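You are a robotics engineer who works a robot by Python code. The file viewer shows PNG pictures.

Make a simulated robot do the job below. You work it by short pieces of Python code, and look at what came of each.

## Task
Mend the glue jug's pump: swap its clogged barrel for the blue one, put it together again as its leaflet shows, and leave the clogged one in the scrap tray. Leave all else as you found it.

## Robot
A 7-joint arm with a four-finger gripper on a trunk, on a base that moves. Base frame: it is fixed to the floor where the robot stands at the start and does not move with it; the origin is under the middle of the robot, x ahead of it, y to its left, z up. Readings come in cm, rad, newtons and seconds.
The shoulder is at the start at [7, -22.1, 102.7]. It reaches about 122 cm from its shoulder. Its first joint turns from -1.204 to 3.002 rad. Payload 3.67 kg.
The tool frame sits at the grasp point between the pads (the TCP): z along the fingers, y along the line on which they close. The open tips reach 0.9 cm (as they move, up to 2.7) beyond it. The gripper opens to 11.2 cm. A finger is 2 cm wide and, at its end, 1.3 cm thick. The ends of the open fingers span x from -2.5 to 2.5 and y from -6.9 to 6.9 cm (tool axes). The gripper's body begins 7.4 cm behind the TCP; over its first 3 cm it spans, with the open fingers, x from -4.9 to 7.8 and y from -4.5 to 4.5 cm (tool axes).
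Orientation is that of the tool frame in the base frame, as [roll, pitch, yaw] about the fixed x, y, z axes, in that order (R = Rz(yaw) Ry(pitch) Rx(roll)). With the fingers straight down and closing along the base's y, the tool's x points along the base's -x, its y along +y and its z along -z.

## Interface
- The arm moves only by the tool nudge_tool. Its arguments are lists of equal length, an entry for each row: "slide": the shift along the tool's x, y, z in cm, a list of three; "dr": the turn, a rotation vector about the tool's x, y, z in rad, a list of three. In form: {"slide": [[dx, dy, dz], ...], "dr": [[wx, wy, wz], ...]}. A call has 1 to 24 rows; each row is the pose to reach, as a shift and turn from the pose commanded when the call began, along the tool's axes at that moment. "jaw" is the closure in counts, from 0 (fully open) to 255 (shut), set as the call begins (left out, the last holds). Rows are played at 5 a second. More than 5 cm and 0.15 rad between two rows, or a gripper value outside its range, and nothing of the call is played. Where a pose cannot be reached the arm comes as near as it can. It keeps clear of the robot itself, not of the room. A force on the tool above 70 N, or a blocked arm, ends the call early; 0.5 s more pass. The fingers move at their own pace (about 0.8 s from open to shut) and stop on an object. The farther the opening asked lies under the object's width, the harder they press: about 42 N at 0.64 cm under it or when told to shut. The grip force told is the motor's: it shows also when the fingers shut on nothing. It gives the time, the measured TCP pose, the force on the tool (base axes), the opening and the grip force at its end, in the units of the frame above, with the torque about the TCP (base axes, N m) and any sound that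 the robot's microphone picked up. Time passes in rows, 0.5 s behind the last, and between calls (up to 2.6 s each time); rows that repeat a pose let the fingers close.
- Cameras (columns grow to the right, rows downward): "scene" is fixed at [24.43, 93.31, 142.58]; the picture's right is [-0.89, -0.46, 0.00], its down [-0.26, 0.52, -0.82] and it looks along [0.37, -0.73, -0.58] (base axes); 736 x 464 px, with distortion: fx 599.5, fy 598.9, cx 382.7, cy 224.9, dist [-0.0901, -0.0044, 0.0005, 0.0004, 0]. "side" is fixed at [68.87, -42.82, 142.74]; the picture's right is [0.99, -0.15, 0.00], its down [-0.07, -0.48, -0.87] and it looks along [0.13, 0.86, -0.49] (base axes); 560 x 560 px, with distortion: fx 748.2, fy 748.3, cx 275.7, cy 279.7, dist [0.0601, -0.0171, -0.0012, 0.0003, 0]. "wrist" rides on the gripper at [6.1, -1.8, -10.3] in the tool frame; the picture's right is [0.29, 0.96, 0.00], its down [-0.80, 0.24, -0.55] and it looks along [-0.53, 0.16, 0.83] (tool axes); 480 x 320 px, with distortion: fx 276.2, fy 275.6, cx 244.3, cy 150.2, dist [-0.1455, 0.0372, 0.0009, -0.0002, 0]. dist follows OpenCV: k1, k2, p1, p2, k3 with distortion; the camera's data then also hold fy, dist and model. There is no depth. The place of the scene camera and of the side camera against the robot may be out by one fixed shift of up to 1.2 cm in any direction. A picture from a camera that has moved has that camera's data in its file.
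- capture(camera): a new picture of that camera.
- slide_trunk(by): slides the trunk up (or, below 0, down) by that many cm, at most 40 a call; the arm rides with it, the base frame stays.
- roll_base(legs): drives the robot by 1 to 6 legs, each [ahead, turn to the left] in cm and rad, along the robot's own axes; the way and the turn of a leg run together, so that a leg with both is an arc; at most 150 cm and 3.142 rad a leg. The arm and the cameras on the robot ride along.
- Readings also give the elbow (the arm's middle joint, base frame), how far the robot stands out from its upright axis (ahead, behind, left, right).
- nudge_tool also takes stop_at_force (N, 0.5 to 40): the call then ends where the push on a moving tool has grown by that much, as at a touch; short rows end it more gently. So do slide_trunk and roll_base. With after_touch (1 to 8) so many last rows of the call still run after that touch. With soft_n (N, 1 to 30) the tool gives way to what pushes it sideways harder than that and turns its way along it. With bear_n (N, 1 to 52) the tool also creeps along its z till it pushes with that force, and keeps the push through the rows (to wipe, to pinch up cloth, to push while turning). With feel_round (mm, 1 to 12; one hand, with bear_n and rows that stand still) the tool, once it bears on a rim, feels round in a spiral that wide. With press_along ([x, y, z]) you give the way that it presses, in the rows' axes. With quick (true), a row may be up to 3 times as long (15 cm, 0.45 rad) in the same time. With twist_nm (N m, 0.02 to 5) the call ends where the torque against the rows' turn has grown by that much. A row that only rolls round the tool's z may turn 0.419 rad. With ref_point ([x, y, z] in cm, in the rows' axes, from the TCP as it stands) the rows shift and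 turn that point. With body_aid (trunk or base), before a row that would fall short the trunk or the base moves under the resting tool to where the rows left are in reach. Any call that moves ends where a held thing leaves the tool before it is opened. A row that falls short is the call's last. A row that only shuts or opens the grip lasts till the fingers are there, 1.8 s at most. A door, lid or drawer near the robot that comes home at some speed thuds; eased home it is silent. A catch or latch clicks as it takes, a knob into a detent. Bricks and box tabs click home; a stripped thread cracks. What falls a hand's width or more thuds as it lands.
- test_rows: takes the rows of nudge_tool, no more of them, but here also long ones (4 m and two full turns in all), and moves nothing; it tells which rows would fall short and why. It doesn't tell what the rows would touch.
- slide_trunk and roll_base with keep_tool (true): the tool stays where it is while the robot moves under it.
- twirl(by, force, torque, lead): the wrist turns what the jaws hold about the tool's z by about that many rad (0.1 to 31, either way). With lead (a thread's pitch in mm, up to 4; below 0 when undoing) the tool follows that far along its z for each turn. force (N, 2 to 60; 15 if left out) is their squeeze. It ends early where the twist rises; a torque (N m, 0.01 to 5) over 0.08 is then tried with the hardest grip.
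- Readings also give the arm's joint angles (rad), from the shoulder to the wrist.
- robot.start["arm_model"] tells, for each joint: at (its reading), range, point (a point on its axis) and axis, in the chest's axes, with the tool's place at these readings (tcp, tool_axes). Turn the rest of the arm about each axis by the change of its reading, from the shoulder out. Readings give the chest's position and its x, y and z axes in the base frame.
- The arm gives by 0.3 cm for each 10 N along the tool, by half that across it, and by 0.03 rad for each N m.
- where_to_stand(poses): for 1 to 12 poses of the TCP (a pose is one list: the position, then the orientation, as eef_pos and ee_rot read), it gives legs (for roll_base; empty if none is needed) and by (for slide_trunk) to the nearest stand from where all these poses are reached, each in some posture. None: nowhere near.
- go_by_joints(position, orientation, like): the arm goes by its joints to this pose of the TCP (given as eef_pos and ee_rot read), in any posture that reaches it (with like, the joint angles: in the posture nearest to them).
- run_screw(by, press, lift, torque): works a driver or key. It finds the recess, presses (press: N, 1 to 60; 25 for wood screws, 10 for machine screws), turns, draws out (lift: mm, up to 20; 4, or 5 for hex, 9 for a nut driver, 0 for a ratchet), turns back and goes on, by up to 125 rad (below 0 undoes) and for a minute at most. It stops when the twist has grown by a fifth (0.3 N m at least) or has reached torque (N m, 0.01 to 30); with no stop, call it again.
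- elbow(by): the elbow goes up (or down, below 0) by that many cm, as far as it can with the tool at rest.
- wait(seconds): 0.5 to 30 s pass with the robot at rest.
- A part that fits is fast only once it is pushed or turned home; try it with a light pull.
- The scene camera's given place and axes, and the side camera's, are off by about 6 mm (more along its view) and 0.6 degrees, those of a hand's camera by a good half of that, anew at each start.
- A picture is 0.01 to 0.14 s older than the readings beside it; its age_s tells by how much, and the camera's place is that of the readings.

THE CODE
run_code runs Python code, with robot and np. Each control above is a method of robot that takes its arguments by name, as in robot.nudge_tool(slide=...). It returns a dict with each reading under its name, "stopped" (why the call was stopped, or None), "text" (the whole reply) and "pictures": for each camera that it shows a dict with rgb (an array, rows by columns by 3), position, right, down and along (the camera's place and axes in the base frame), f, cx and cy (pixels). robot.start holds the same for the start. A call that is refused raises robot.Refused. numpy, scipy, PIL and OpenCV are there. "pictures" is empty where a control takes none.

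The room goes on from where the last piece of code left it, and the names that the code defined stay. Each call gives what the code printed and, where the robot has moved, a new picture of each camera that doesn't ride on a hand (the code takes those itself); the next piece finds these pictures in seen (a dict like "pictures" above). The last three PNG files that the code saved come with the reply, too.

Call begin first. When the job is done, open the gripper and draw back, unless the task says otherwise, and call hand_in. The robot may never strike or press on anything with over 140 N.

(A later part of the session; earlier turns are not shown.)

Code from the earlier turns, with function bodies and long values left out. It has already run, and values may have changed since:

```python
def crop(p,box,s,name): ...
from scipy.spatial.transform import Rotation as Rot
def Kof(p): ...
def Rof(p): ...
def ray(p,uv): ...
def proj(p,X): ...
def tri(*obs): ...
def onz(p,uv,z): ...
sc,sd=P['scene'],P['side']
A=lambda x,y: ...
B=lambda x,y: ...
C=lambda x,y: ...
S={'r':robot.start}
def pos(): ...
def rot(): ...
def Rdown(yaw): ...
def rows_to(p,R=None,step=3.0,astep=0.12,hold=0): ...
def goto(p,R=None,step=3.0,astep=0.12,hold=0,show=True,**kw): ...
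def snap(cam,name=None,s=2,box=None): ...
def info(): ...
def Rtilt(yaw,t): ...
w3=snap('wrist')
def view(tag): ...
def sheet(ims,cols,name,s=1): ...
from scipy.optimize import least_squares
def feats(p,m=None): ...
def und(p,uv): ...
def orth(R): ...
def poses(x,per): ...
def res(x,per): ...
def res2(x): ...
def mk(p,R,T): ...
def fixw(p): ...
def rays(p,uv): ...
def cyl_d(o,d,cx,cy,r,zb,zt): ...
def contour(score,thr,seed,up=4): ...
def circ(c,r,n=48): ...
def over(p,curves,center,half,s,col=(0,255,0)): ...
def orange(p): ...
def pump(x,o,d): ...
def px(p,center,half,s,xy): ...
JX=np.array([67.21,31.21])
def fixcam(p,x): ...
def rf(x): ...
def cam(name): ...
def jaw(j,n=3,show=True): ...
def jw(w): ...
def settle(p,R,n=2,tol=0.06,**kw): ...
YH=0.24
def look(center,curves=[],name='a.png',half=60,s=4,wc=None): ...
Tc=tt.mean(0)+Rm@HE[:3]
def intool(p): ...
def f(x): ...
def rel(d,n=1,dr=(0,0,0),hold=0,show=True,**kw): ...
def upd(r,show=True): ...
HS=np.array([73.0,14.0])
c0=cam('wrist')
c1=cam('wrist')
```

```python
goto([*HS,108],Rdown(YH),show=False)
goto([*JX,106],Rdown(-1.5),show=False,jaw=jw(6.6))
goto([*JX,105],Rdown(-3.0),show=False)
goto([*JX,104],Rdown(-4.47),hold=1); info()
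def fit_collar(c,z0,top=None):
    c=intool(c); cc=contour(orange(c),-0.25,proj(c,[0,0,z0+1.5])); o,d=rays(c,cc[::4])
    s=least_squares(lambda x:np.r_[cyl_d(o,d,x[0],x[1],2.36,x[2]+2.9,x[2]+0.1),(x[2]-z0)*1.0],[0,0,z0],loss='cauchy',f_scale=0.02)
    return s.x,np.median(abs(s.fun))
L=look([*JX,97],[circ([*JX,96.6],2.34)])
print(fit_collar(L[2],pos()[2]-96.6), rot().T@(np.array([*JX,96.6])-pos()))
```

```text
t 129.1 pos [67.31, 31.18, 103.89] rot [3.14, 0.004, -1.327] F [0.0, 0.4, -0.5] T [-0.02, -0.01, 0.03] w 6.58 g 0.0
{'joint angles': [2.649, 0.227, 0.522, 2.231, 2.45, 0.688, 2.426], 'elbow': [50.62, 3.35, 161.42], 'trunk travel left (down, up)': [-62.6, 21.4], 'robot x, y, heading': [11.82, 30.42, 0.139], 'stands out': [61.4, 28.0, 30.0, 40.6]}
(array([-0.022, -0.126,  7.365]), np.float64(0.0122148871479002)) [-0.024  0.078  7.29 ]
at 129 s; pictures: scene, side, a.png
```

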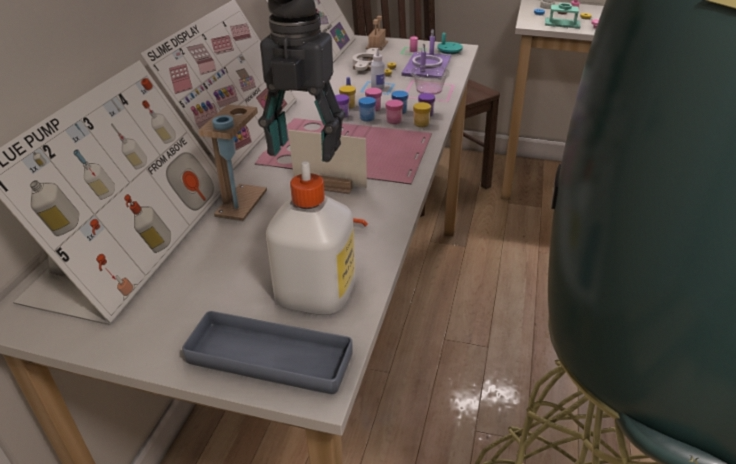

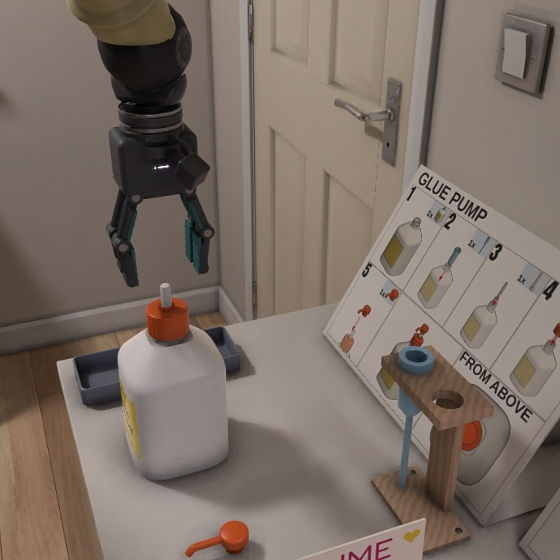

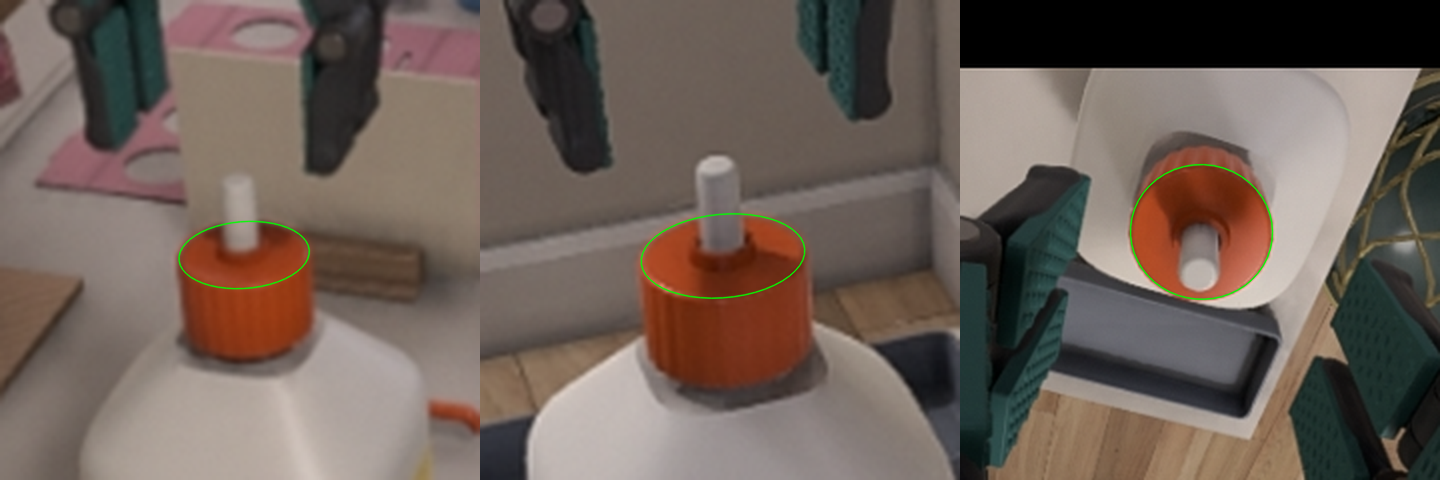

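```python
E={'p':None}
def mpos(): return np.array(S['r']['eef_pos'],float)
def mrot(): return Rot.from_euler('xyz',S['r']['ee_rot']).as_matrix()
def ereset(): E.update(p=mpos(),R=mrot(),n=1,nr=1)
ereset()
def pos(): return E['p'].copy()
def rot(): return E['R'].copy()
def nudge(sl,dr,show=True,**kw):
    r=upd(robot.nudge_tool(slide=[list(map(float,a)) for a in sl],dr=[list(map(float,a)) for a in dr],**kw),show)
    d=np.array(sl[-1],float); w=np.array(dr[-1],float)
    p=E['p']+E['R']@d; R=E['R']@Rot.from_rotvec(w).as_matrix()
    odd=r['stopped'] or any(k in kw for k in('bear_n','soft_n','ref_point'))
    if odd:
        if r['stopped'] and not any(k in kw for k in('bear_n','soft_n','ref_point')) and np.linalg.norm(w)<1e-6:
            u=E['R']@d/max(np.linalg.norm(d),1e-9); E['p']=E['p']+u*(u@(mpos()-E['p'])) if np.linalg.norm(d)>0 else E['p']
            if np.linalg.norm(E['p']-mpos())>0.4: ereset()
        else: ereset()
        return r
    if np.linalg.norm(d)<1e-9 and np.linalg.norm(w)<1e-9: return r
    big=np.linalg.norm(d)>10 or np.linalg.norm(w)>0.5
    E['n']=min(E['n']+1,2 if big else 5); E['nr']=min(E['nr']+1,3 if big else 6)
    if np.linalg.norm(r['contact_force'])<2.5: p=p+(mpos()-p)/E['n']
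    if np.linalg.norm(r['wrist_torque'])<0.12: R=Rot.from_rotvec(Rot.from_matrix(mrot()@R.T).as_rotvec()/E['nr']).as_matrix()@R
    E['p'],E['R']=p,R
    if np.linalg.norm(p-mpos())>0.6: print('estimate off',p); 
    return r
def rel(d,n=1,dr=(0,0,0),hold=0,show=True,**kw):
    d=np.array(d,float);dr=np.array(dr,float)
    return nudge([d*(i+1)/n for i in range(n)]+[d]*hold,[dr*(i+1)/n for i in range(n)]+[dr]*hold,show,**kw)
def goto(p,R=None,step=3.0,astep=0.12,hold=0,show=True,**kw):
    if R is None: R=rot()
    while True:
        d,rv,n=rows_to(p,R,step,astep); m=min(n,24-hold)
        r=rel(d*m/n,m,rv*m/n,hold if m==n else 0,show and m==n,**kw)
        if m==n or r['stopped']: return r
def jaw(j,n=3,show=True): return nudge([[0,0,0]]*n,[[0,0,0]]*n,show,jaw=j)
Y0=-4.47
goto([*JX,101],Rdown(Y0),show=False); goto([*JX,98.5],Rdown(Y0),show=False,step=1); goto([*JX,96.9],Rdown(Y0),step=0.7,stop_at_force=5,hold=1)
L=look([*JX,96],[circ([*JX,96.6],2.34)])
print(fit_collar(L[2],pos()[2]-96.6), rot().T@(np.array([*JX,96.6])-pos()))
```

```text
t 133.3 pos [67.07, 31.1, 96.89] rot [3.141, 0.0, -1.331] F [-0.8, -0.7, 0.8] T [-0.01, 0.0, -0.01] w 6.58 g 0.0
(array([-0.026, -0.204,  0.318]), np.float64(0.043372815795439834)) [-0.018 -0.041  0.297]
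at 133 s; pictures: scene, side, a.png
```

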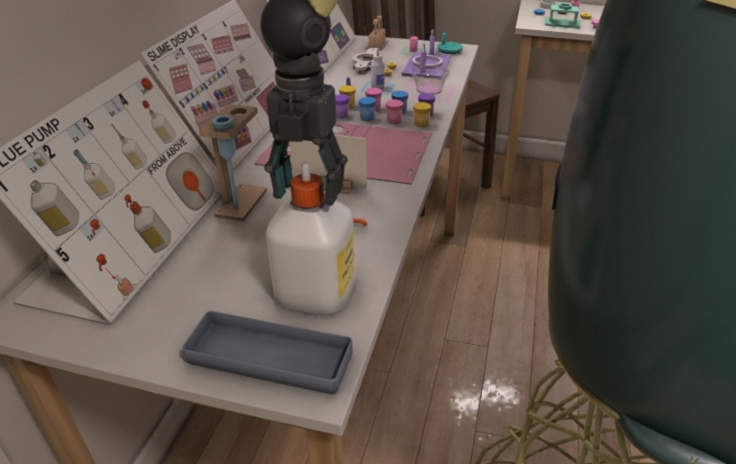

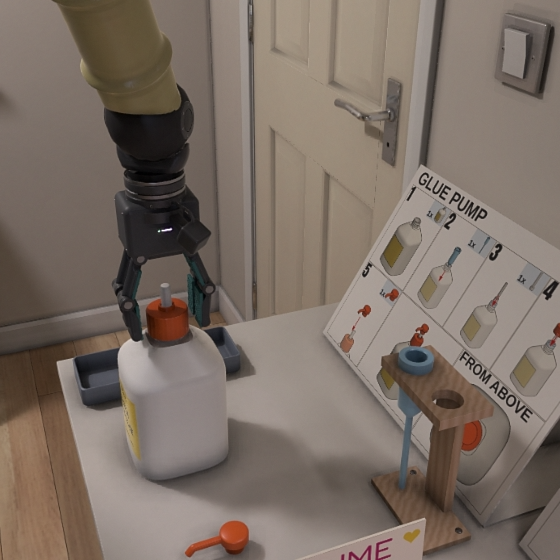

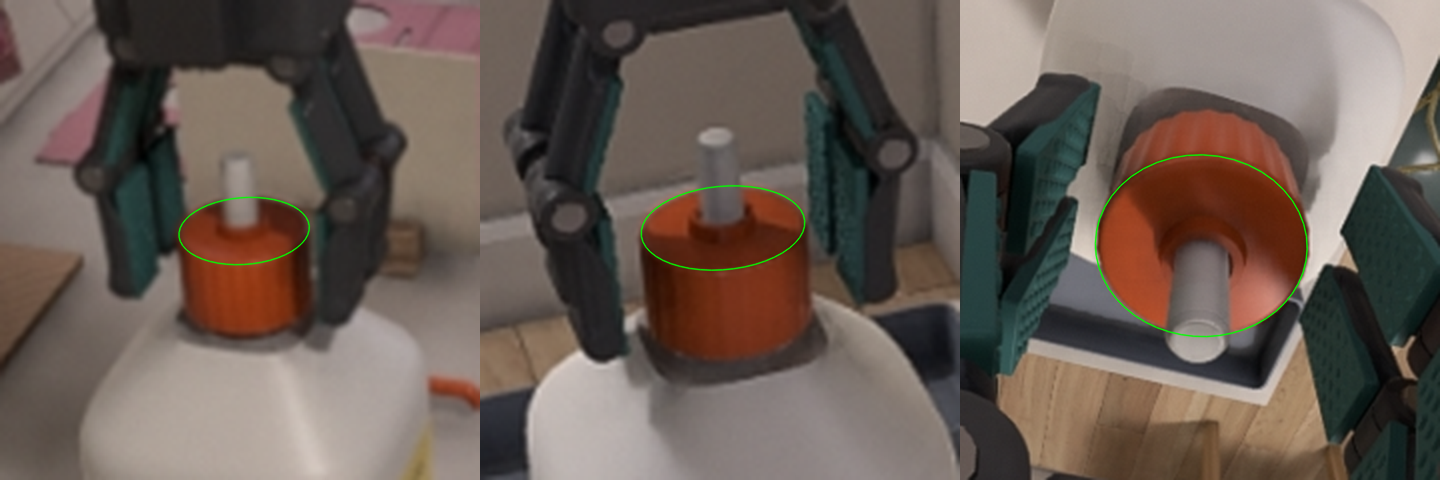

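```python
c=intool(c0); cc=contour(orange(c),-0.25,proj(c,[0,0,1])); o,d=rays(c,cc[::4])
s=least_squares(lambda x:np.r_[cyl_d(o,d,x[0],x[1],1.55,x[2]+1.2,x[2]),(x[2]-0.9)*1],[0,0,0.9],loss='cauchy',f_scale=0.02); print(s.x)
a=over(c,[circ([s.x[0],s.x[1],s.x[2]],1.55),circ([s.x[0],s.x[1],s.x[2]+1.2],1.55)],[0,0,1],80,4)
c=intool(L[2]); wd=6.58/2
cv=[np.array([[x,y,-1.5],[x,y,2.25]]) for x in(-2.5,-.5,.5,2.5) for y in (-wd,wd)]+[circ([-.026,-.204,.418],2.36),circ([-.026,-.204,3.2],2.36)]
b=over(c,cv,[0,0,1],160,2)
sheet([a,b],2,'a.png')
print(L[2]['position'], pos()+rot()@Tc, mpos()+mrot()@Tc)
```

```text
[-0.074  0.022  1.231]
[ 70.078  25.534 107.031] [ 70.27   25.62  107.038] [ 70.159  25.533 107.029]
at 133 s; pictures: a.png
```

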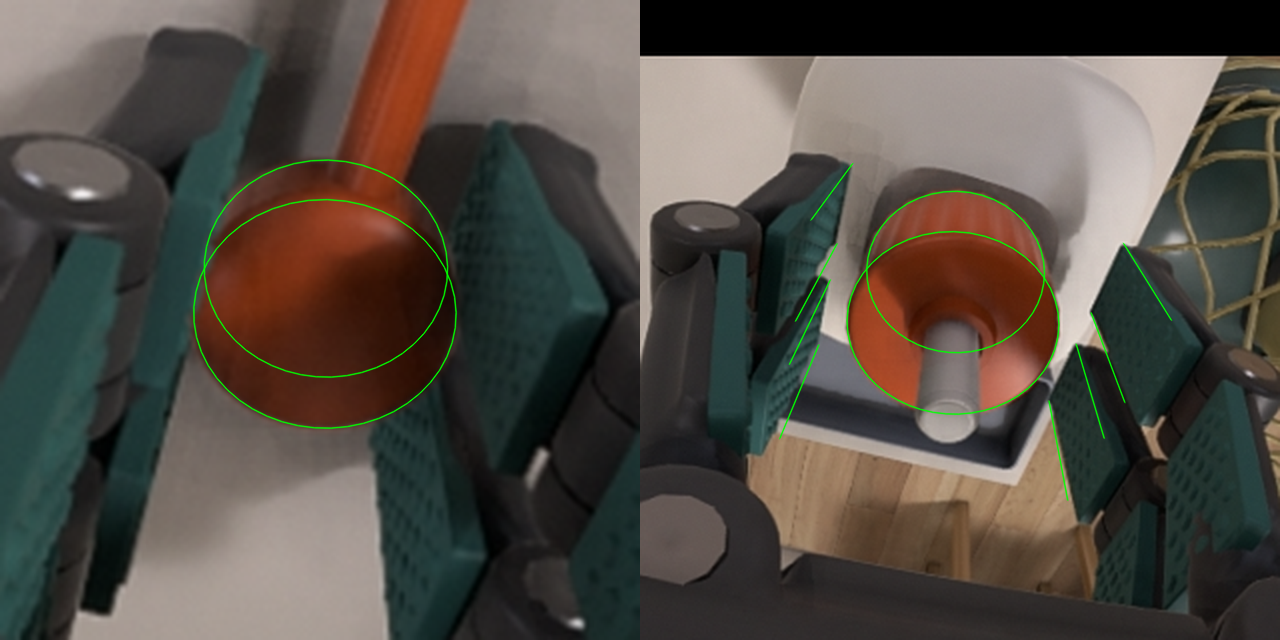

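```python
rel([-0.02,-0.19,0],hold=1)
c=cam('wrist'); print(fit_collar(c,0.3))
jaw(jw(3.8),6)
ref_sd=cam('side'); ref_sc=cam('scene')
for i in range(3):
    r=rel([0,0,0],2,dr=[0,0,-0.05],hold=2)
    if abs(r['wrist_torque'][2])>1.0: break
def label(p):
    f=p['rgb'].astype(float); return ((f[...,1]-f[...,2])/(f[...,1]+20)>0.4)&(f[...,1]>0.7*f[...,0])&(f[...,1]>80)
def labelpos(p):
    m=label(p); m[:225]=0; m[310:]=0; m[:,:300]=0; m[:,375:]=0; y,x=np.nonzero(m); return round(x.mean(),2),round(y.mean(),2),len(x)
L=look([*JX,90],half=120,s=2,wc=[*JX,96])
print(labelpos(sc),labelpos(ref_sc),labelpos(L[0]))
```

```text
t 133.8 pos [67.29, 31.23, 96.78] rot [3.141, 0.0, -1.331] F [0.5, 0.0, -0.6] T [0.02, 0.0, 0.03] w 6.58 g 0.0
(array([0.003, 0.026, 0.296]), np.float64(0.04510465558918608))
t 135.6 pos [67.22, 31.1, 97.09] rot [3.139, -0.001, -1.331] F [0.5, -0.4, 3.0] T [0.0, 0.03, 0.01] w 4.58 g 40.9
   >> ['mean force: [-0.91, -0.56, 2.56]']
t 136.5 pos [67.21, 31.14, 97.09] rot [3.139, -0.001, -1.29] F [-0.7, 0.3, 3.8] T [-0.04, 0.03, -0.22] w 4.58 g 40.8
   >> ['mean force: [-0.89, 0.72, 3.31]']
t 137.4 pos [67.19, 31.11, 97.09] rot [3.14, 0.0, -1.243] F [-0.8, 1.6, 4.7] T [-0.15, 0.22, -0.2] w 4.58 g 41.5
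   >> ['mean force: [-0.49, 0.86, 4.08]']
t 138.5 pos [67.22, 31.14, 97.09] rot [3.138, 0.0, -1.189] F [0.2, 2.0, 3.6] T [0.05, 0.07, -0.25] w 4.58 g 40.9
   >> ['mean force: [-0.43, 0.74, 5.08]']
(np.float64(341.05), np.float64(270.82), 234) (np.float64(341.04), np.float64(270.46), 229) (np.float64(344.07), np.float64(266.61), 83)
at 138 s; pictures: scene, side, a.png
```

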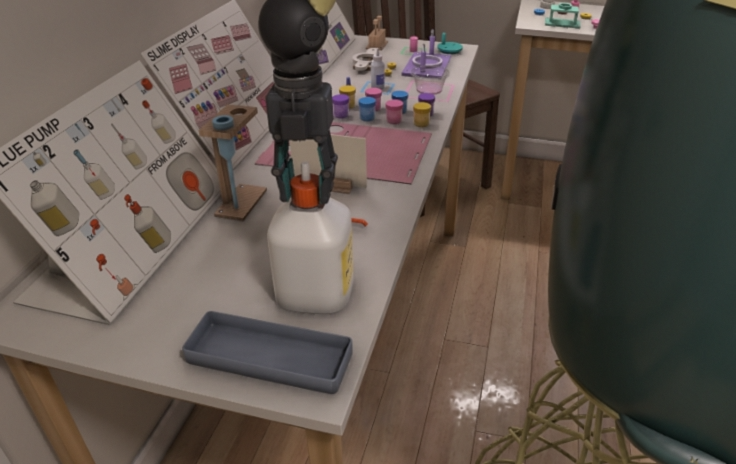

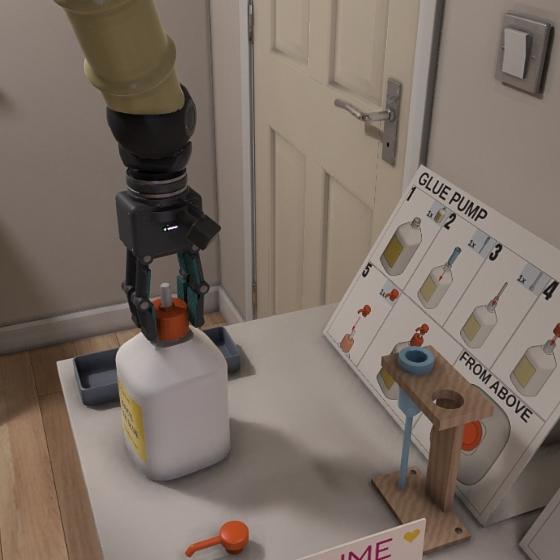

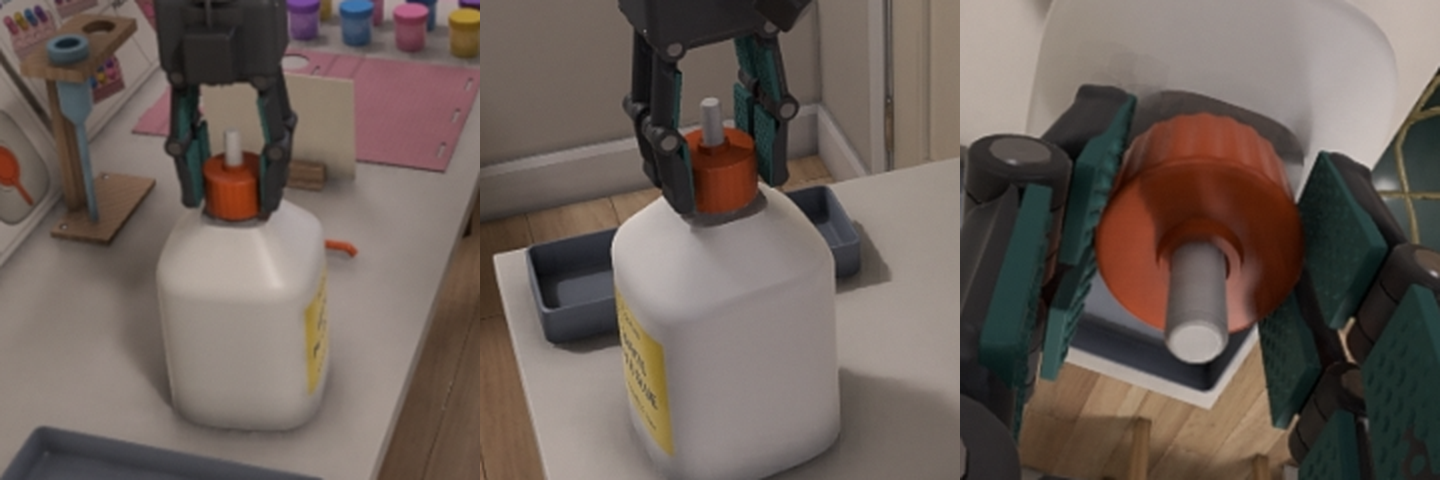

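```python
rel([0,0,0],4,dr=[0,0,0.155],hold=2)
a=cam('scene'); print(labelpos(a))
for i in range(3): r=rel([0,0,0.23],2,hold=2)
for i in range(4):
    r=rel([0,0,0],2,dr=[0,0,-0.04],hold=2)
    print(labelpos(cam('scene')))
    if abs(r['wrist_torque'][2])>1.2: break
L=look([*JX,90],half=120,s=2,wc=[*JX,96])
```

```text
t 139.7 pos [67.34, 31.33, 97.12] rot [3.141, 0.001, -1.33] F [-0.2, -1.3, 3.7] T [-0.03, -0.03, 0.16] w 4.58 g 41.7
   >> ['mean force: [-0.99, 0.49, 4.45]']
(np.float64(340.73), np.float64(270.59), 216)
t 140.6 pos [67.34, 31.33, 97.12] rot [3.141, 0.003, -1.335] F [-1.2, -0.6, 10.6] T [-0.08, 0.05, 0.18] w 4.58 g 41.1
   >> ['mean force: [-0.86, -0.6, 9.64]']
t 141.5 pos [67.34, 31.33, 97.12] rot [3.141, 0.001, -1.335] F [0.2, -1.0, 15.1] T [-0.02, 0.06, 0.21] w 4.58 g 41.0
   >> ['mean force: [-0.39, -1.35, 15.28]']
estimate off [67.342 31.244 96.414]
t 142.4 pos [67.34, 31.33, 97.12] rot [3.141, 0.003, -1.335] F [-2.5, 1.0, 23.5] T [-0.05, 0.09, 0.23] w 4.58 g 41.2
   >> ['mean force: [-1.59, 0.61, 22.27]']
estimate off [67.342 31.244 96.184]
t 143.3 pos [67.35, 31.33, 97.12] rot [-3.141, 0.002, -1.311] F [-0.9, 1.3, 22.0] T [-0.08, 0.12, -0.46] w 4.58 g 40.6
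   >> ['mean force: [-1.71, 0.7, 22.09]']
estimate off [67.342 31.244 96.184]
(np.float64(340.99), np.float64(270.56), 207)
t 144.2 pos [67.37, 31.34, 97.11] rot [3.139, 0.003, -1.271] F [-1.6, -0.7, 23.3] T [-0.08, 0.09, -0.48] w 4.58 g 41.0
   >> ['mean force: [-0.46, -1.32, 22.1]']
estimate off [67.342 31.244 96.184]
(np.float64(341.76), np.float64(269.16), 165)
t 145.1 pos [67.37, 31.36, 97.11] rot [3.14, 0.003, -1.233] F [-1.0, 0.5, 22.9] T [-0.02, 0.16, -0.39] w 4.58 g 40.1
   >> ['mean force: [-0.99, -0.23, 22.61]']
estimate off [67.342 31.244 96.184]
(np.float64(342.71), np.float64(268.82), 119)
t 146.0 pos [67.38, 31.36, 97.1] rot [3.138, 0.002, -1.196] F [-1.3, -0.3, 22.5] T [-0.08, 0.08, -0.43] w 4.58 g 41.0
   >> ['mean force: [-0.19, -0.91, 22.71]']
estimate off [67.342 31.244 96.184]
(np.float64(343.46), np.float64(265.32), 81)
at 146 s; pictures: scene, side, a.png
```

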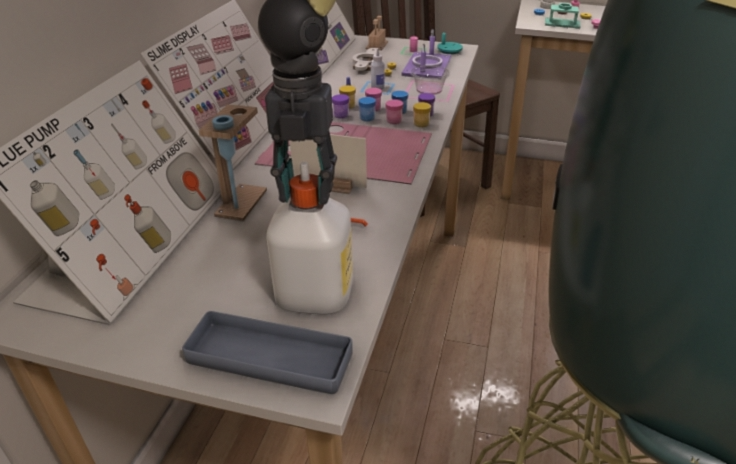

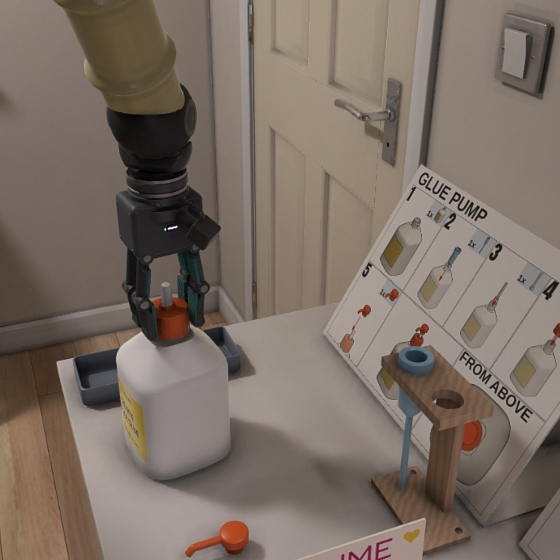

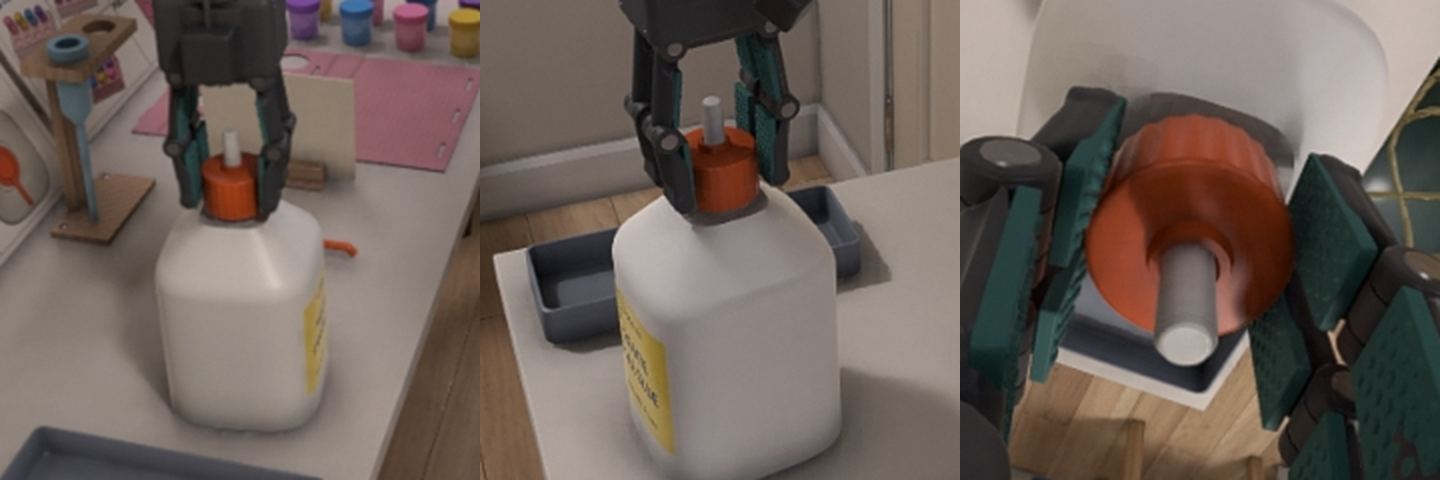

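```python
def nudge(sl,dr,show=True,**kw):
    r=upd(robot.nudge_tool(slide=[list(map(float,a)) for a in sl],dr=[list(map(float,a)) for a in dr],**kw),show)
    d=np.array(sl[-1],float); w=np.array(dr[-1],float)
    p=E['p']+E['R']@d; R=E['R']@Rot.from_rotvec(w).as_matrix()
    odd=r['stopped'] or any(k in kw for k in('bear_n','soft_n','ref_point'))
    if odd:
        if r['stopped'] and not any(k in kw for k in('bear_n','soft_n','ref_point')) and np.linalg.norm(w)<1e-6:
            u=E['R']@d/max(np.linalg.norm(d),1e-9); E['p']=E['p']+u*(u@(mpos()-E['p'])) if np.linalg.norm(d)>0 else E['p']
            if np.linalg.norm(E['p']-mpos())>0.4: ereset()
        else: ereset()
        return r
    if np.linalg.norm(d)<1e-9 and np.linalg.norm(w)<1e-9: return r
    big=np.linalg.norm(d)>10 or np.linalg.norm(w)>0.5
    E['n']=min(E['n']+1,2 if big else 5); E['nr']=min(E['nr']+1,3 if big else 6)
    free=np.linalg.norm(r['contact_force'])<2.5
    if free: p=p+(mpos()-p)/E['n']
    if np.linalg.norm(r['wrist_torque'])<0.12: R=Rot.from_rotvec(Rot.from_matrix(mrot()@R.T).as_rotvec()/E['nr']).as_matrix()@R
    E['p'],E['R']=p,R
    if free and np.linalg.norm(p-mpos())>0.6: print('estimate off',p); 
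    return r
rel([0,0,0],4,dr=[0,0,0.19],hold=2)
print(labelpos(cam('scene')))
for i in range(3): r=rel([0,0,0.27],2,hold=2)
for i in range(4):
    r=rel([0,0,0],2,dr=[0,0,-0.04],hold=2)
    print(labelpos(cam('scene')))
    if abs(r['wrist_torque'][2])>1.3: break
L=look([*JX,90],half=120,s=2,wc=[*JX,96])
```

```text
t 147.3 pos [67.36, 31.3, 97.02] rot [-3.137, 0.005, -1.351] F [-1.2, 2.4, 18.8] T [-0.01, 0.11, 0.39] w 4.58 g 41.6
   >> ['mean force: [-1.23, 1.09, 18.95]']
(np.float64(340.91), np.float64(270.24), 198)
t 148.2 pos [67.36, 31.3, 97.02] rot [-3.137, 0.005, -1.353] F [-1.0, 1.7, 25.1] T [0.03, 0.08, 0.34] w 4.58 g 41.2
   >> ['mean force: [-1.68, 1.17, 25.35]']
t 149.1 pos [67.36, 31.3, 97.02] rot [-3.137, 0.005, -1.353] F [-0.8, 0.2, 33.1] T [-0.05, 0.15, 0.36] w 4.58 g 41.3
   >> ['mean force: [-2.19, 0.66, 34.66]']
t 150.0 pos [67.36, 31.3, 97.02] rot [-3.134, 0.005, -1.351] F [0.6, 1.0, 39.3] T [-0.06, 0.13, 0.3] w 4.58 g 41.3
   >> ['mean force: [1.24, 1.15, 39.19]']
t 151.0 pos [67.36, 31.3, 96.98] rot [-3.137, 0.003, -1.341] F [-2.2, -1.9, 37.4] T [0.09, 0.05, -0.4] w 4.58 g 40.9
   >> ['mean force: [-0.83, 0.01, 39.62]']
(np.float64(340.9), np.float64(270.29), 202)
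t 151.8 pos [67.28, 31.38, 96.78] rot [-3.135, 0.005, -1.314] F [-0.8, 0.0, 37.1] T [-0.01, 0.12, -0.64] w 4.58 g 41.0
   >> ['mean force: [-0.04, 0.23, 37.74]']
(np.float64(341.18), np.float64(270.23), 179)
t 152.7 pos [67.34, 31.37, 96.74] rot [-3.129, 0.002, -1.266] F [0.5, 1.1, 36.3] T [0.11, -0.02, -0.44] w 4.58 g 41.1
   >> ['mean force: [0.42, 0.07, 35.98]']
(np.float64(341.63), np.float64(269.2), 162)
t 153.6 pos [67.24, 31.38, 96.62] rot [-3.134, 0.005, -1.225] F [-1.8, -0.4, 32.8] T [0.07, -0.05, -0.53] w 4.58 g 41.4
   >> ['mean force: [-1.6, -0.14, 32.32]']
(np.float64(342.0), np.float64(268.5), 146)
at 154 s; pictures: scene, side, a.png
```

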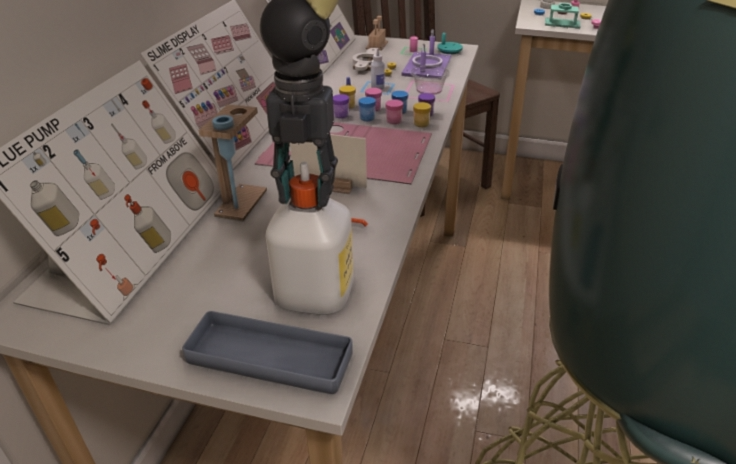

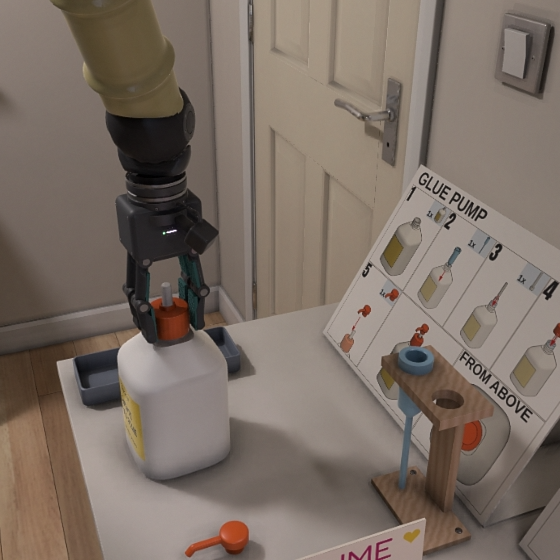

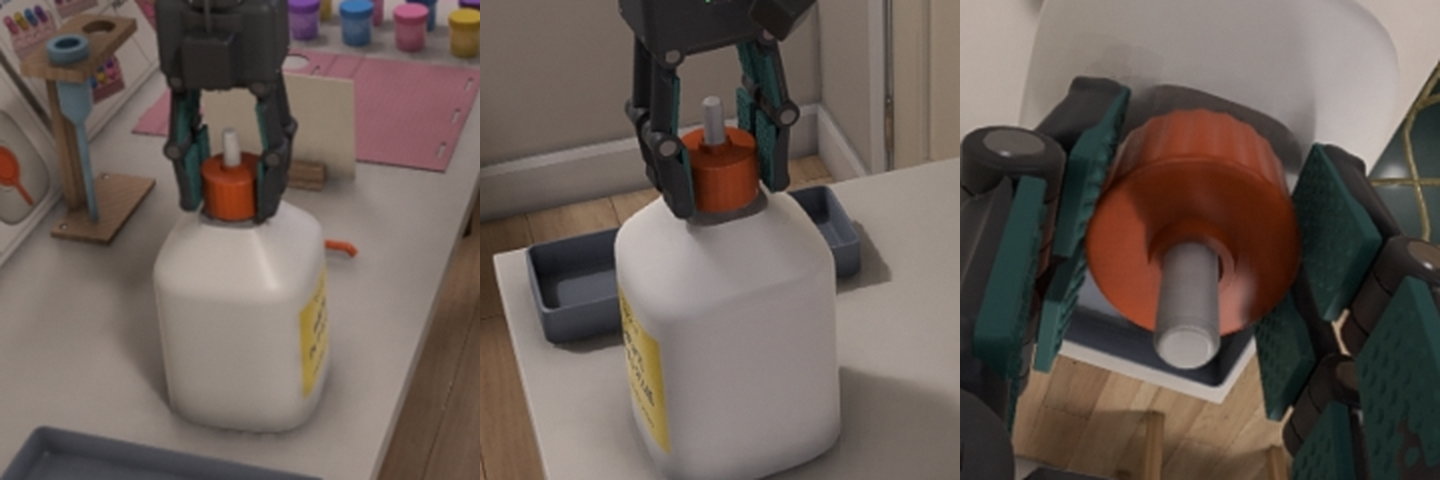

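```python
w_before=c; w_after=L[2]
rel([0,0,-1.1],4,hold=2)
w_a=cam('wrist'); print(labelpos(cam('scene')))
for i in range(2):
    r=rel([0,0,0],2,dr=[0,0,-0.04],hold=2)
    print(labelpos(cam('scene')))
w_b=cam('wrist')
sheet([over(intool(p),[],[0,0,3],80,4) for p in (w_before,w_after,w_a,w_b)],2,'a.png')
crop(w3['rgb'][::-1,::-1],(20,170,100,230),10,'b.png'); crop(w3['rgb'][::-1,::-1],(310,200,385,260),10,'c.png')
```

```text
t 154.9 pos [67.23, 31.38, 96.62] rot [-3.134, 0.006, -1.215] F [2.0, 1.8, 3.4] T [0.11, -0.13, -0.26] w 4.58 g 41.6
   >> ['mean force: [1.84, 1.9, 2.92]']
(np.float64(342.26), np.float64(268.88), 134)
t 155.8 pos [67.2, 31.33, 96.62] rot [-3.135, 0.005, -1.174] F [-0.1, 1.5, 4.4] T [0.1, -0.24, -0.18] w 4.58 g 41.0
   >> ['mean force: [-0.77, 0.19, 4.01]']
(np.float64(343.61), np.float64(265.71), 95)
t 156.7 pos [67.32, 31.2, 96.71] rot [-3.135, 0.005, -1.14] F [0.6, -0.4, 3.4] T [0.18, -0.27, -0.25] w 4.58 g 41.2
   >> ['mean force: [-0.15, -0.11, 4.0]']
(np.float64(344.41), np.float64(265.0), 61)
at 157 s; pictures: scene, side, a.png, b.png, c.png
```

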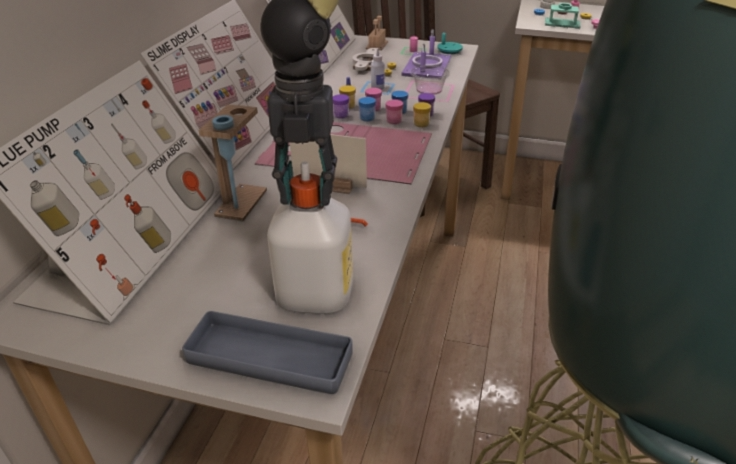

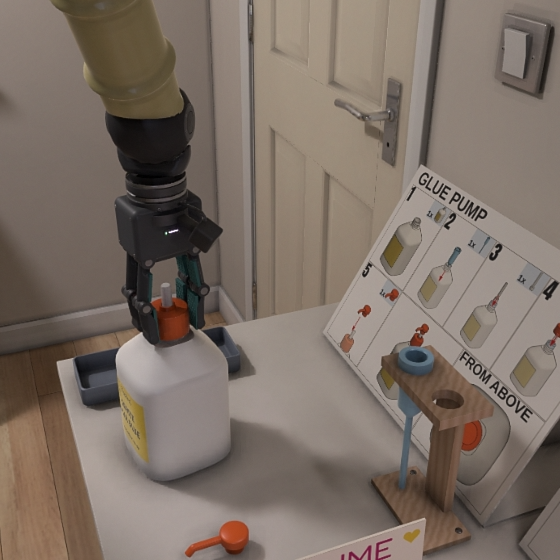

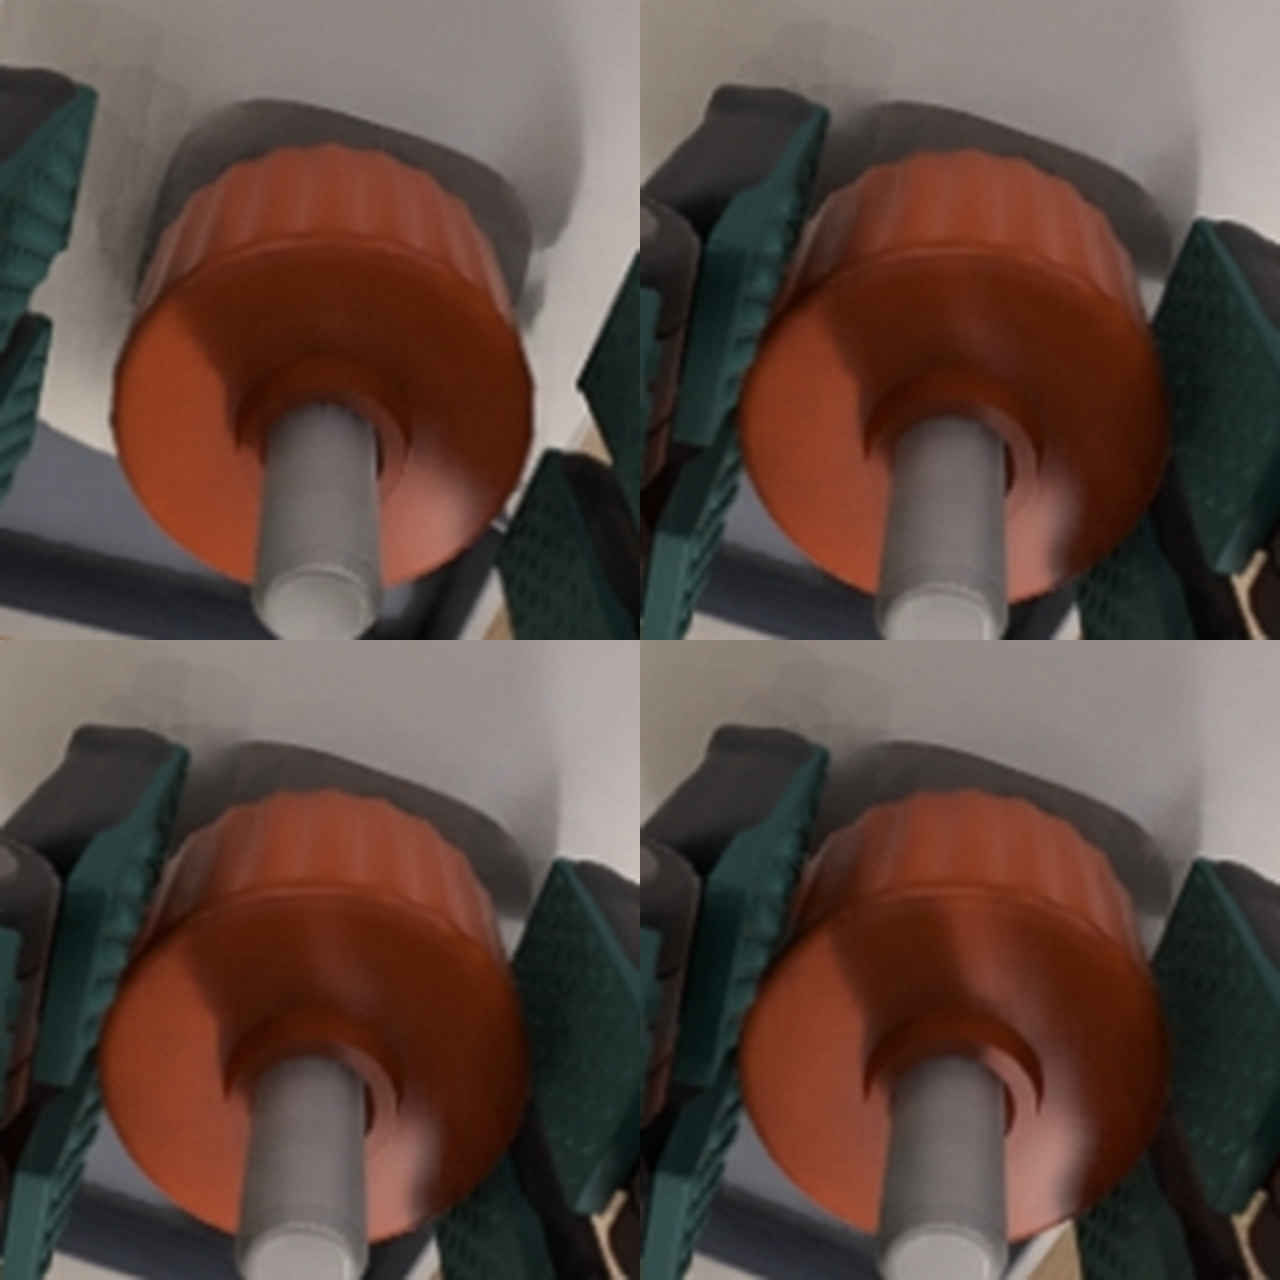

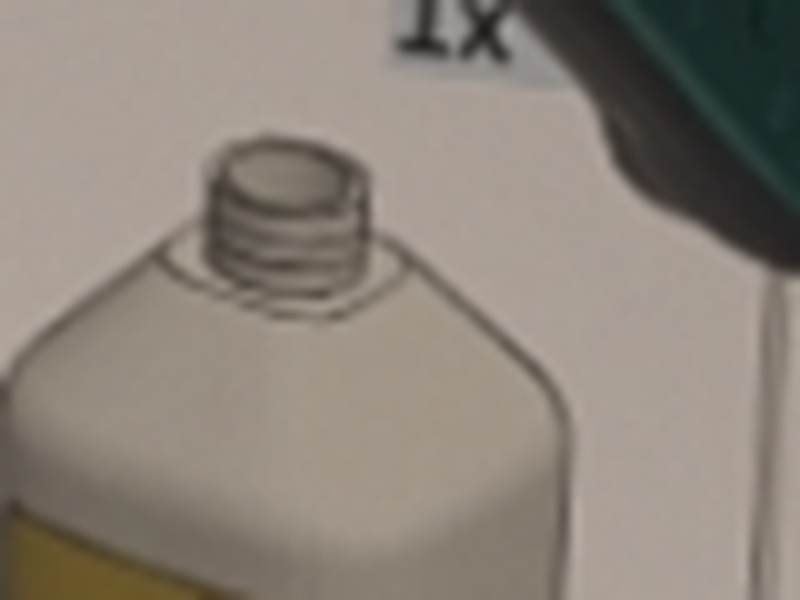

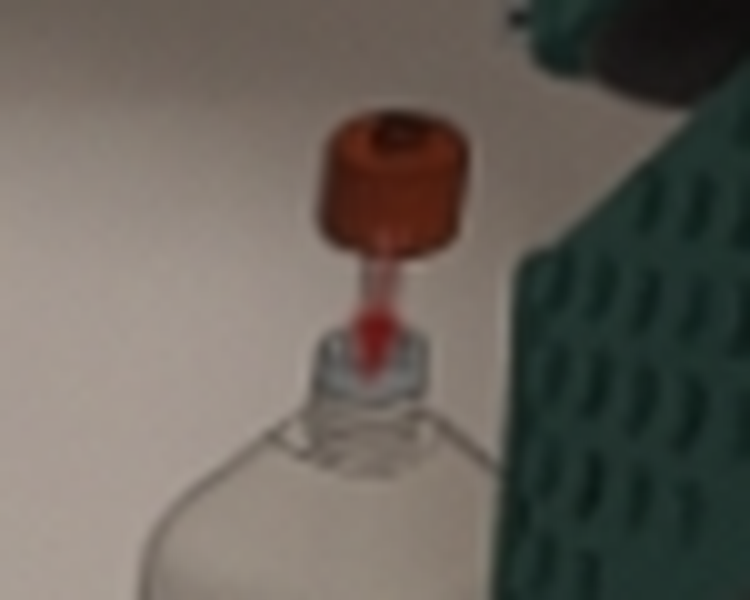

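```python
rel([0,0,0],4,dr=[0,0,0.175],hold=2); print(labelpos(cam('scene')))
jaw(jw(5.4),3)
goto([mpos()[0],mpos()[1],96.7],Rdown(-4.47),hold=1); ereset()
c=cam('wrist'); x=fit_collar(c,0.1); print(x)
rel([x[0][0],x[0][1],0],hold=1)
jaw(jw(3.8),6)
for i in range(8):
    r=rel([0,0,-0.1],1,hold=2)
L=look([*JX,88],half=120,s=2,wc=[*JX,96])
```

```text
t 158.0 pos [67.24, 31.29, 96.68] rot [-3.134, 0.006, -1.294] F [-1.2, 1.0, 2.2] T [0.15, -0.21, 0.26] w 4.58 g 41.2
   >> ['mean force: [-0.42, 0.83, 3.47]']
(np.float64(340.56), np.float64(270.61), 227)
t 159.0 pos [67.35, 31.33, 96.5] rot [3.14, 0.004, -1.304] F [-0.1, 0.4, 0.2] T [-0.03, -0.01, 0.01] w 5.34 g 0.0
   >> ['mean force: [-0.19, 0.24, 0.38]']
t 159.6 pos [67.27, 31.41, 96.75] rot [3.14, 0.006, -1.332] F [0.0, 0.8, -0.6] T [0.0, -0.01, 0.0] w 5.34 g 0.0
(array([ 0.114, -0.045,  0.033]), np.float64(0.6418247283130492))
t 160.1 pos [67.45, 31.29, 96.74] rot [3.14, 0.006, -1.33] F [0.1, 0.0, 0.3] T [0.0, 0.0, -0.03] w 5.34 g 0.1
t 162.1 pos [67.44, 31.26, 96.74] rot [3.137, 0.002, -1.331] F [-0.2, -0.4, 0.5] T [0.12, 0.06, 0.01] w 4.67 g 41.0
   >> ['mean force: [-0.52, -0.03, 0.43]']
t 162.8 pos [67.44, 31.26, 96.75] rot [3.137, 0.0, -1.331] F [-3.1, -0.1, -0.9] T [0.14, 0.11, 0.02] w 4.67 g 41.6
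   >> ['mean force: [-2.98, 0.08, -0.93]']
t 163.5 pos [67.44, 31.26, 96.75] rot [3.137, 0.0, -1.331] F [-1.5, 0.0, -4.1] T [0.06, 0.07, -0.03] w 4.67 g 41.3
   >> ['mean force: [-0.97, 1.0, -4.38]']
t 164.2 pos [67.44, 31.26, 96.75] rot [3.137, 0.0, -1.331] F [-2.2, 1.4, -7.9] T [0.08, 0.08, 0.0] w 4.67 g 40.9
   >> ['mean force: [-1.52, 0.97, -7.65]']
t 164.9 pos [67.44, 31.26, 96.75] rot [3.137, 0.0, -1.331] F [-3.3, 1.3, -11.5] T [0.08, 0.08, 0.01] w 4.67 g 41.3
   >> ['mean force: [-2.16, 1.61, -11.07]']
t 165.6 pos [67.46, 31.25, 96.75] rot [3.136, -0.001, -1.329] F [-1.6, 1.4, -14.0] T [0.09, 0.08, 0.0] w 4.67 g 41.2
   >> ['mean force: [-2.29, 1.41, -14.07]']
t 166.3 pos [67.47, 31.22, 96.79] rot [3.138, -0.001, -1.329] F [-1.0, 0.4, -17.0] T [0.04, 0.05, 0.03] w 4.67 g 40.9
   >> ['mean force: [-1.35, 0.04, -16.69]']
t 167.0 pos [67.52, 31.15, 96.86] rot [3.138, -0.003, -1.329] F [0.3, -0.7, -19.7] T [0.0, 0.06, -0.01] w 4.67 g 41.1
   >> ['mean force: [-0.57, -0.25, -19.66]']
t 167.7 pos [67.49, 31.13, 96.83] rot [3.138, -0.003, -1.329] F [0.0, 0.5, -21.7] T [-0.02, -0.03, 0.01] w 4.67 g 40.9
   >> ['mean force: [-0.39, -0.24, -20.97]']
at 168 s; pictures: scene, side, a.png
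```

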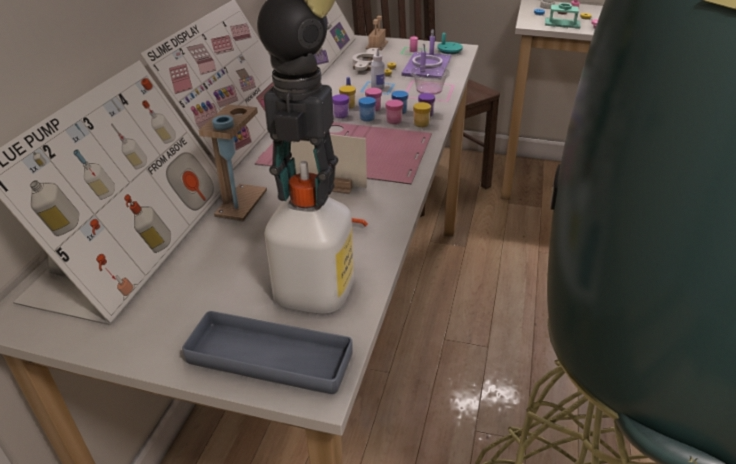

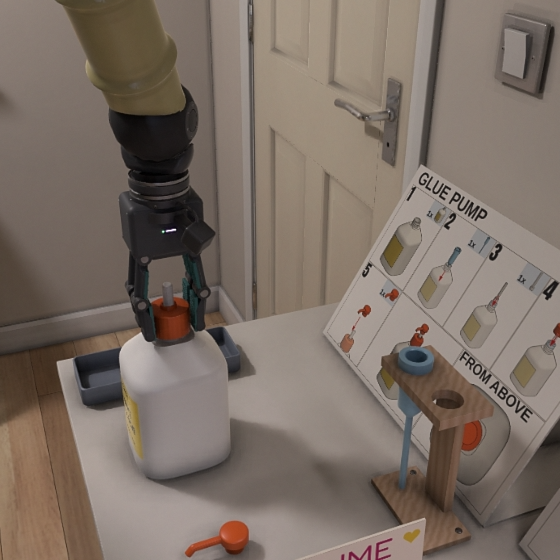

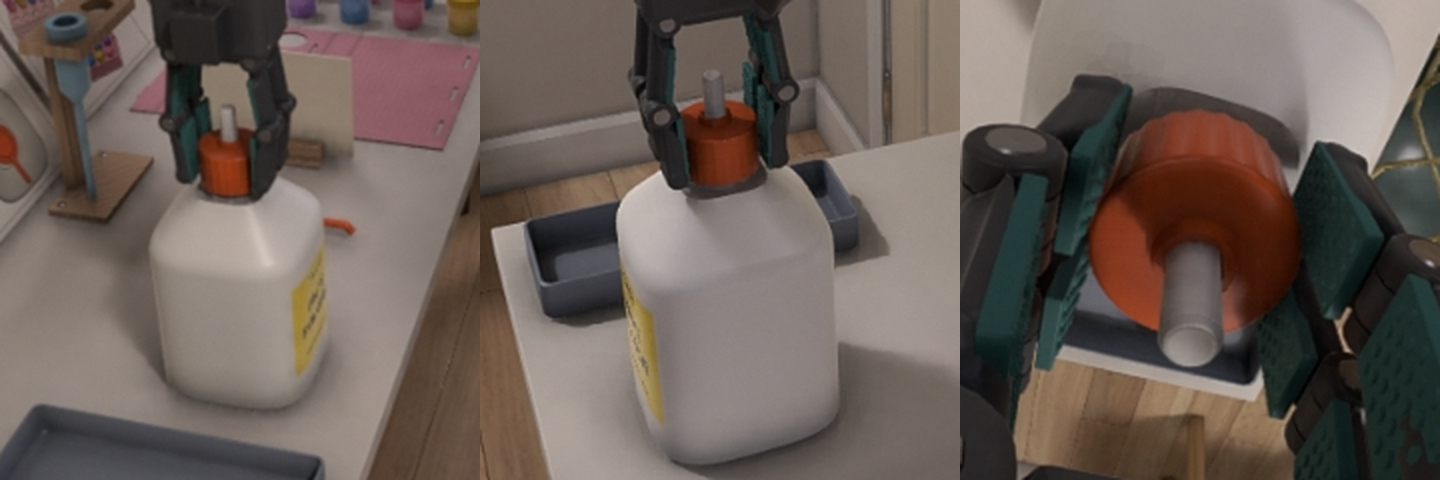

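```python
p0=cam('side')
for i in range(4):
    r=rel([0,0,-0.1],1,hold=2)
p1=cam('side')
sheet([over(p,[circ([*JX,96.6],2.34)],[*JX,86],110,3) for p in (ref_sd,p1)],2,'a.png')
```

```text
t 168.4 pos [67.37, 31.02, 97.02] rot [3.138, -0.003, -1.329] F [0.2, 0.3, -22.6] T [-0.03, 0.0, 0.0] w 4.67 g 41.5
   >> ['mean force: [-0.51, -0.25, -21.4]']
t 169.1 pos [67.49, 31.26, 97.09] rot [3.138, -0.003, -1.329] F [-0.7, 0.4, -21.9] T [-0.06, -0.05, 0.01] w 4.67 g 40.6
   >> ['mean force: [-0.18, 0.03, -22.16]']
t 170.0 pos [67.62, 31.18, 97.31] rot [3.138, -0.003, -1.329] F [0.8, -0.7, -21.6] T [-0.01, -0.03, 0.03] w 4.67 g 40.8
   >> ['mean force: [0.01, 0.33, -21.77]']
t 170.6 pos [67.43, 31.24, 97.27] rot [3.138, -0.003, -1.329] F [-0.7, 0.5, -22.1] T [-0.04, -0.02, -0.01] w 4.67 g 41.1
   >> ['mean force: [-0.59, -0.14, -22.09]']
at 171 s; pictures: scene, side, a.png
```

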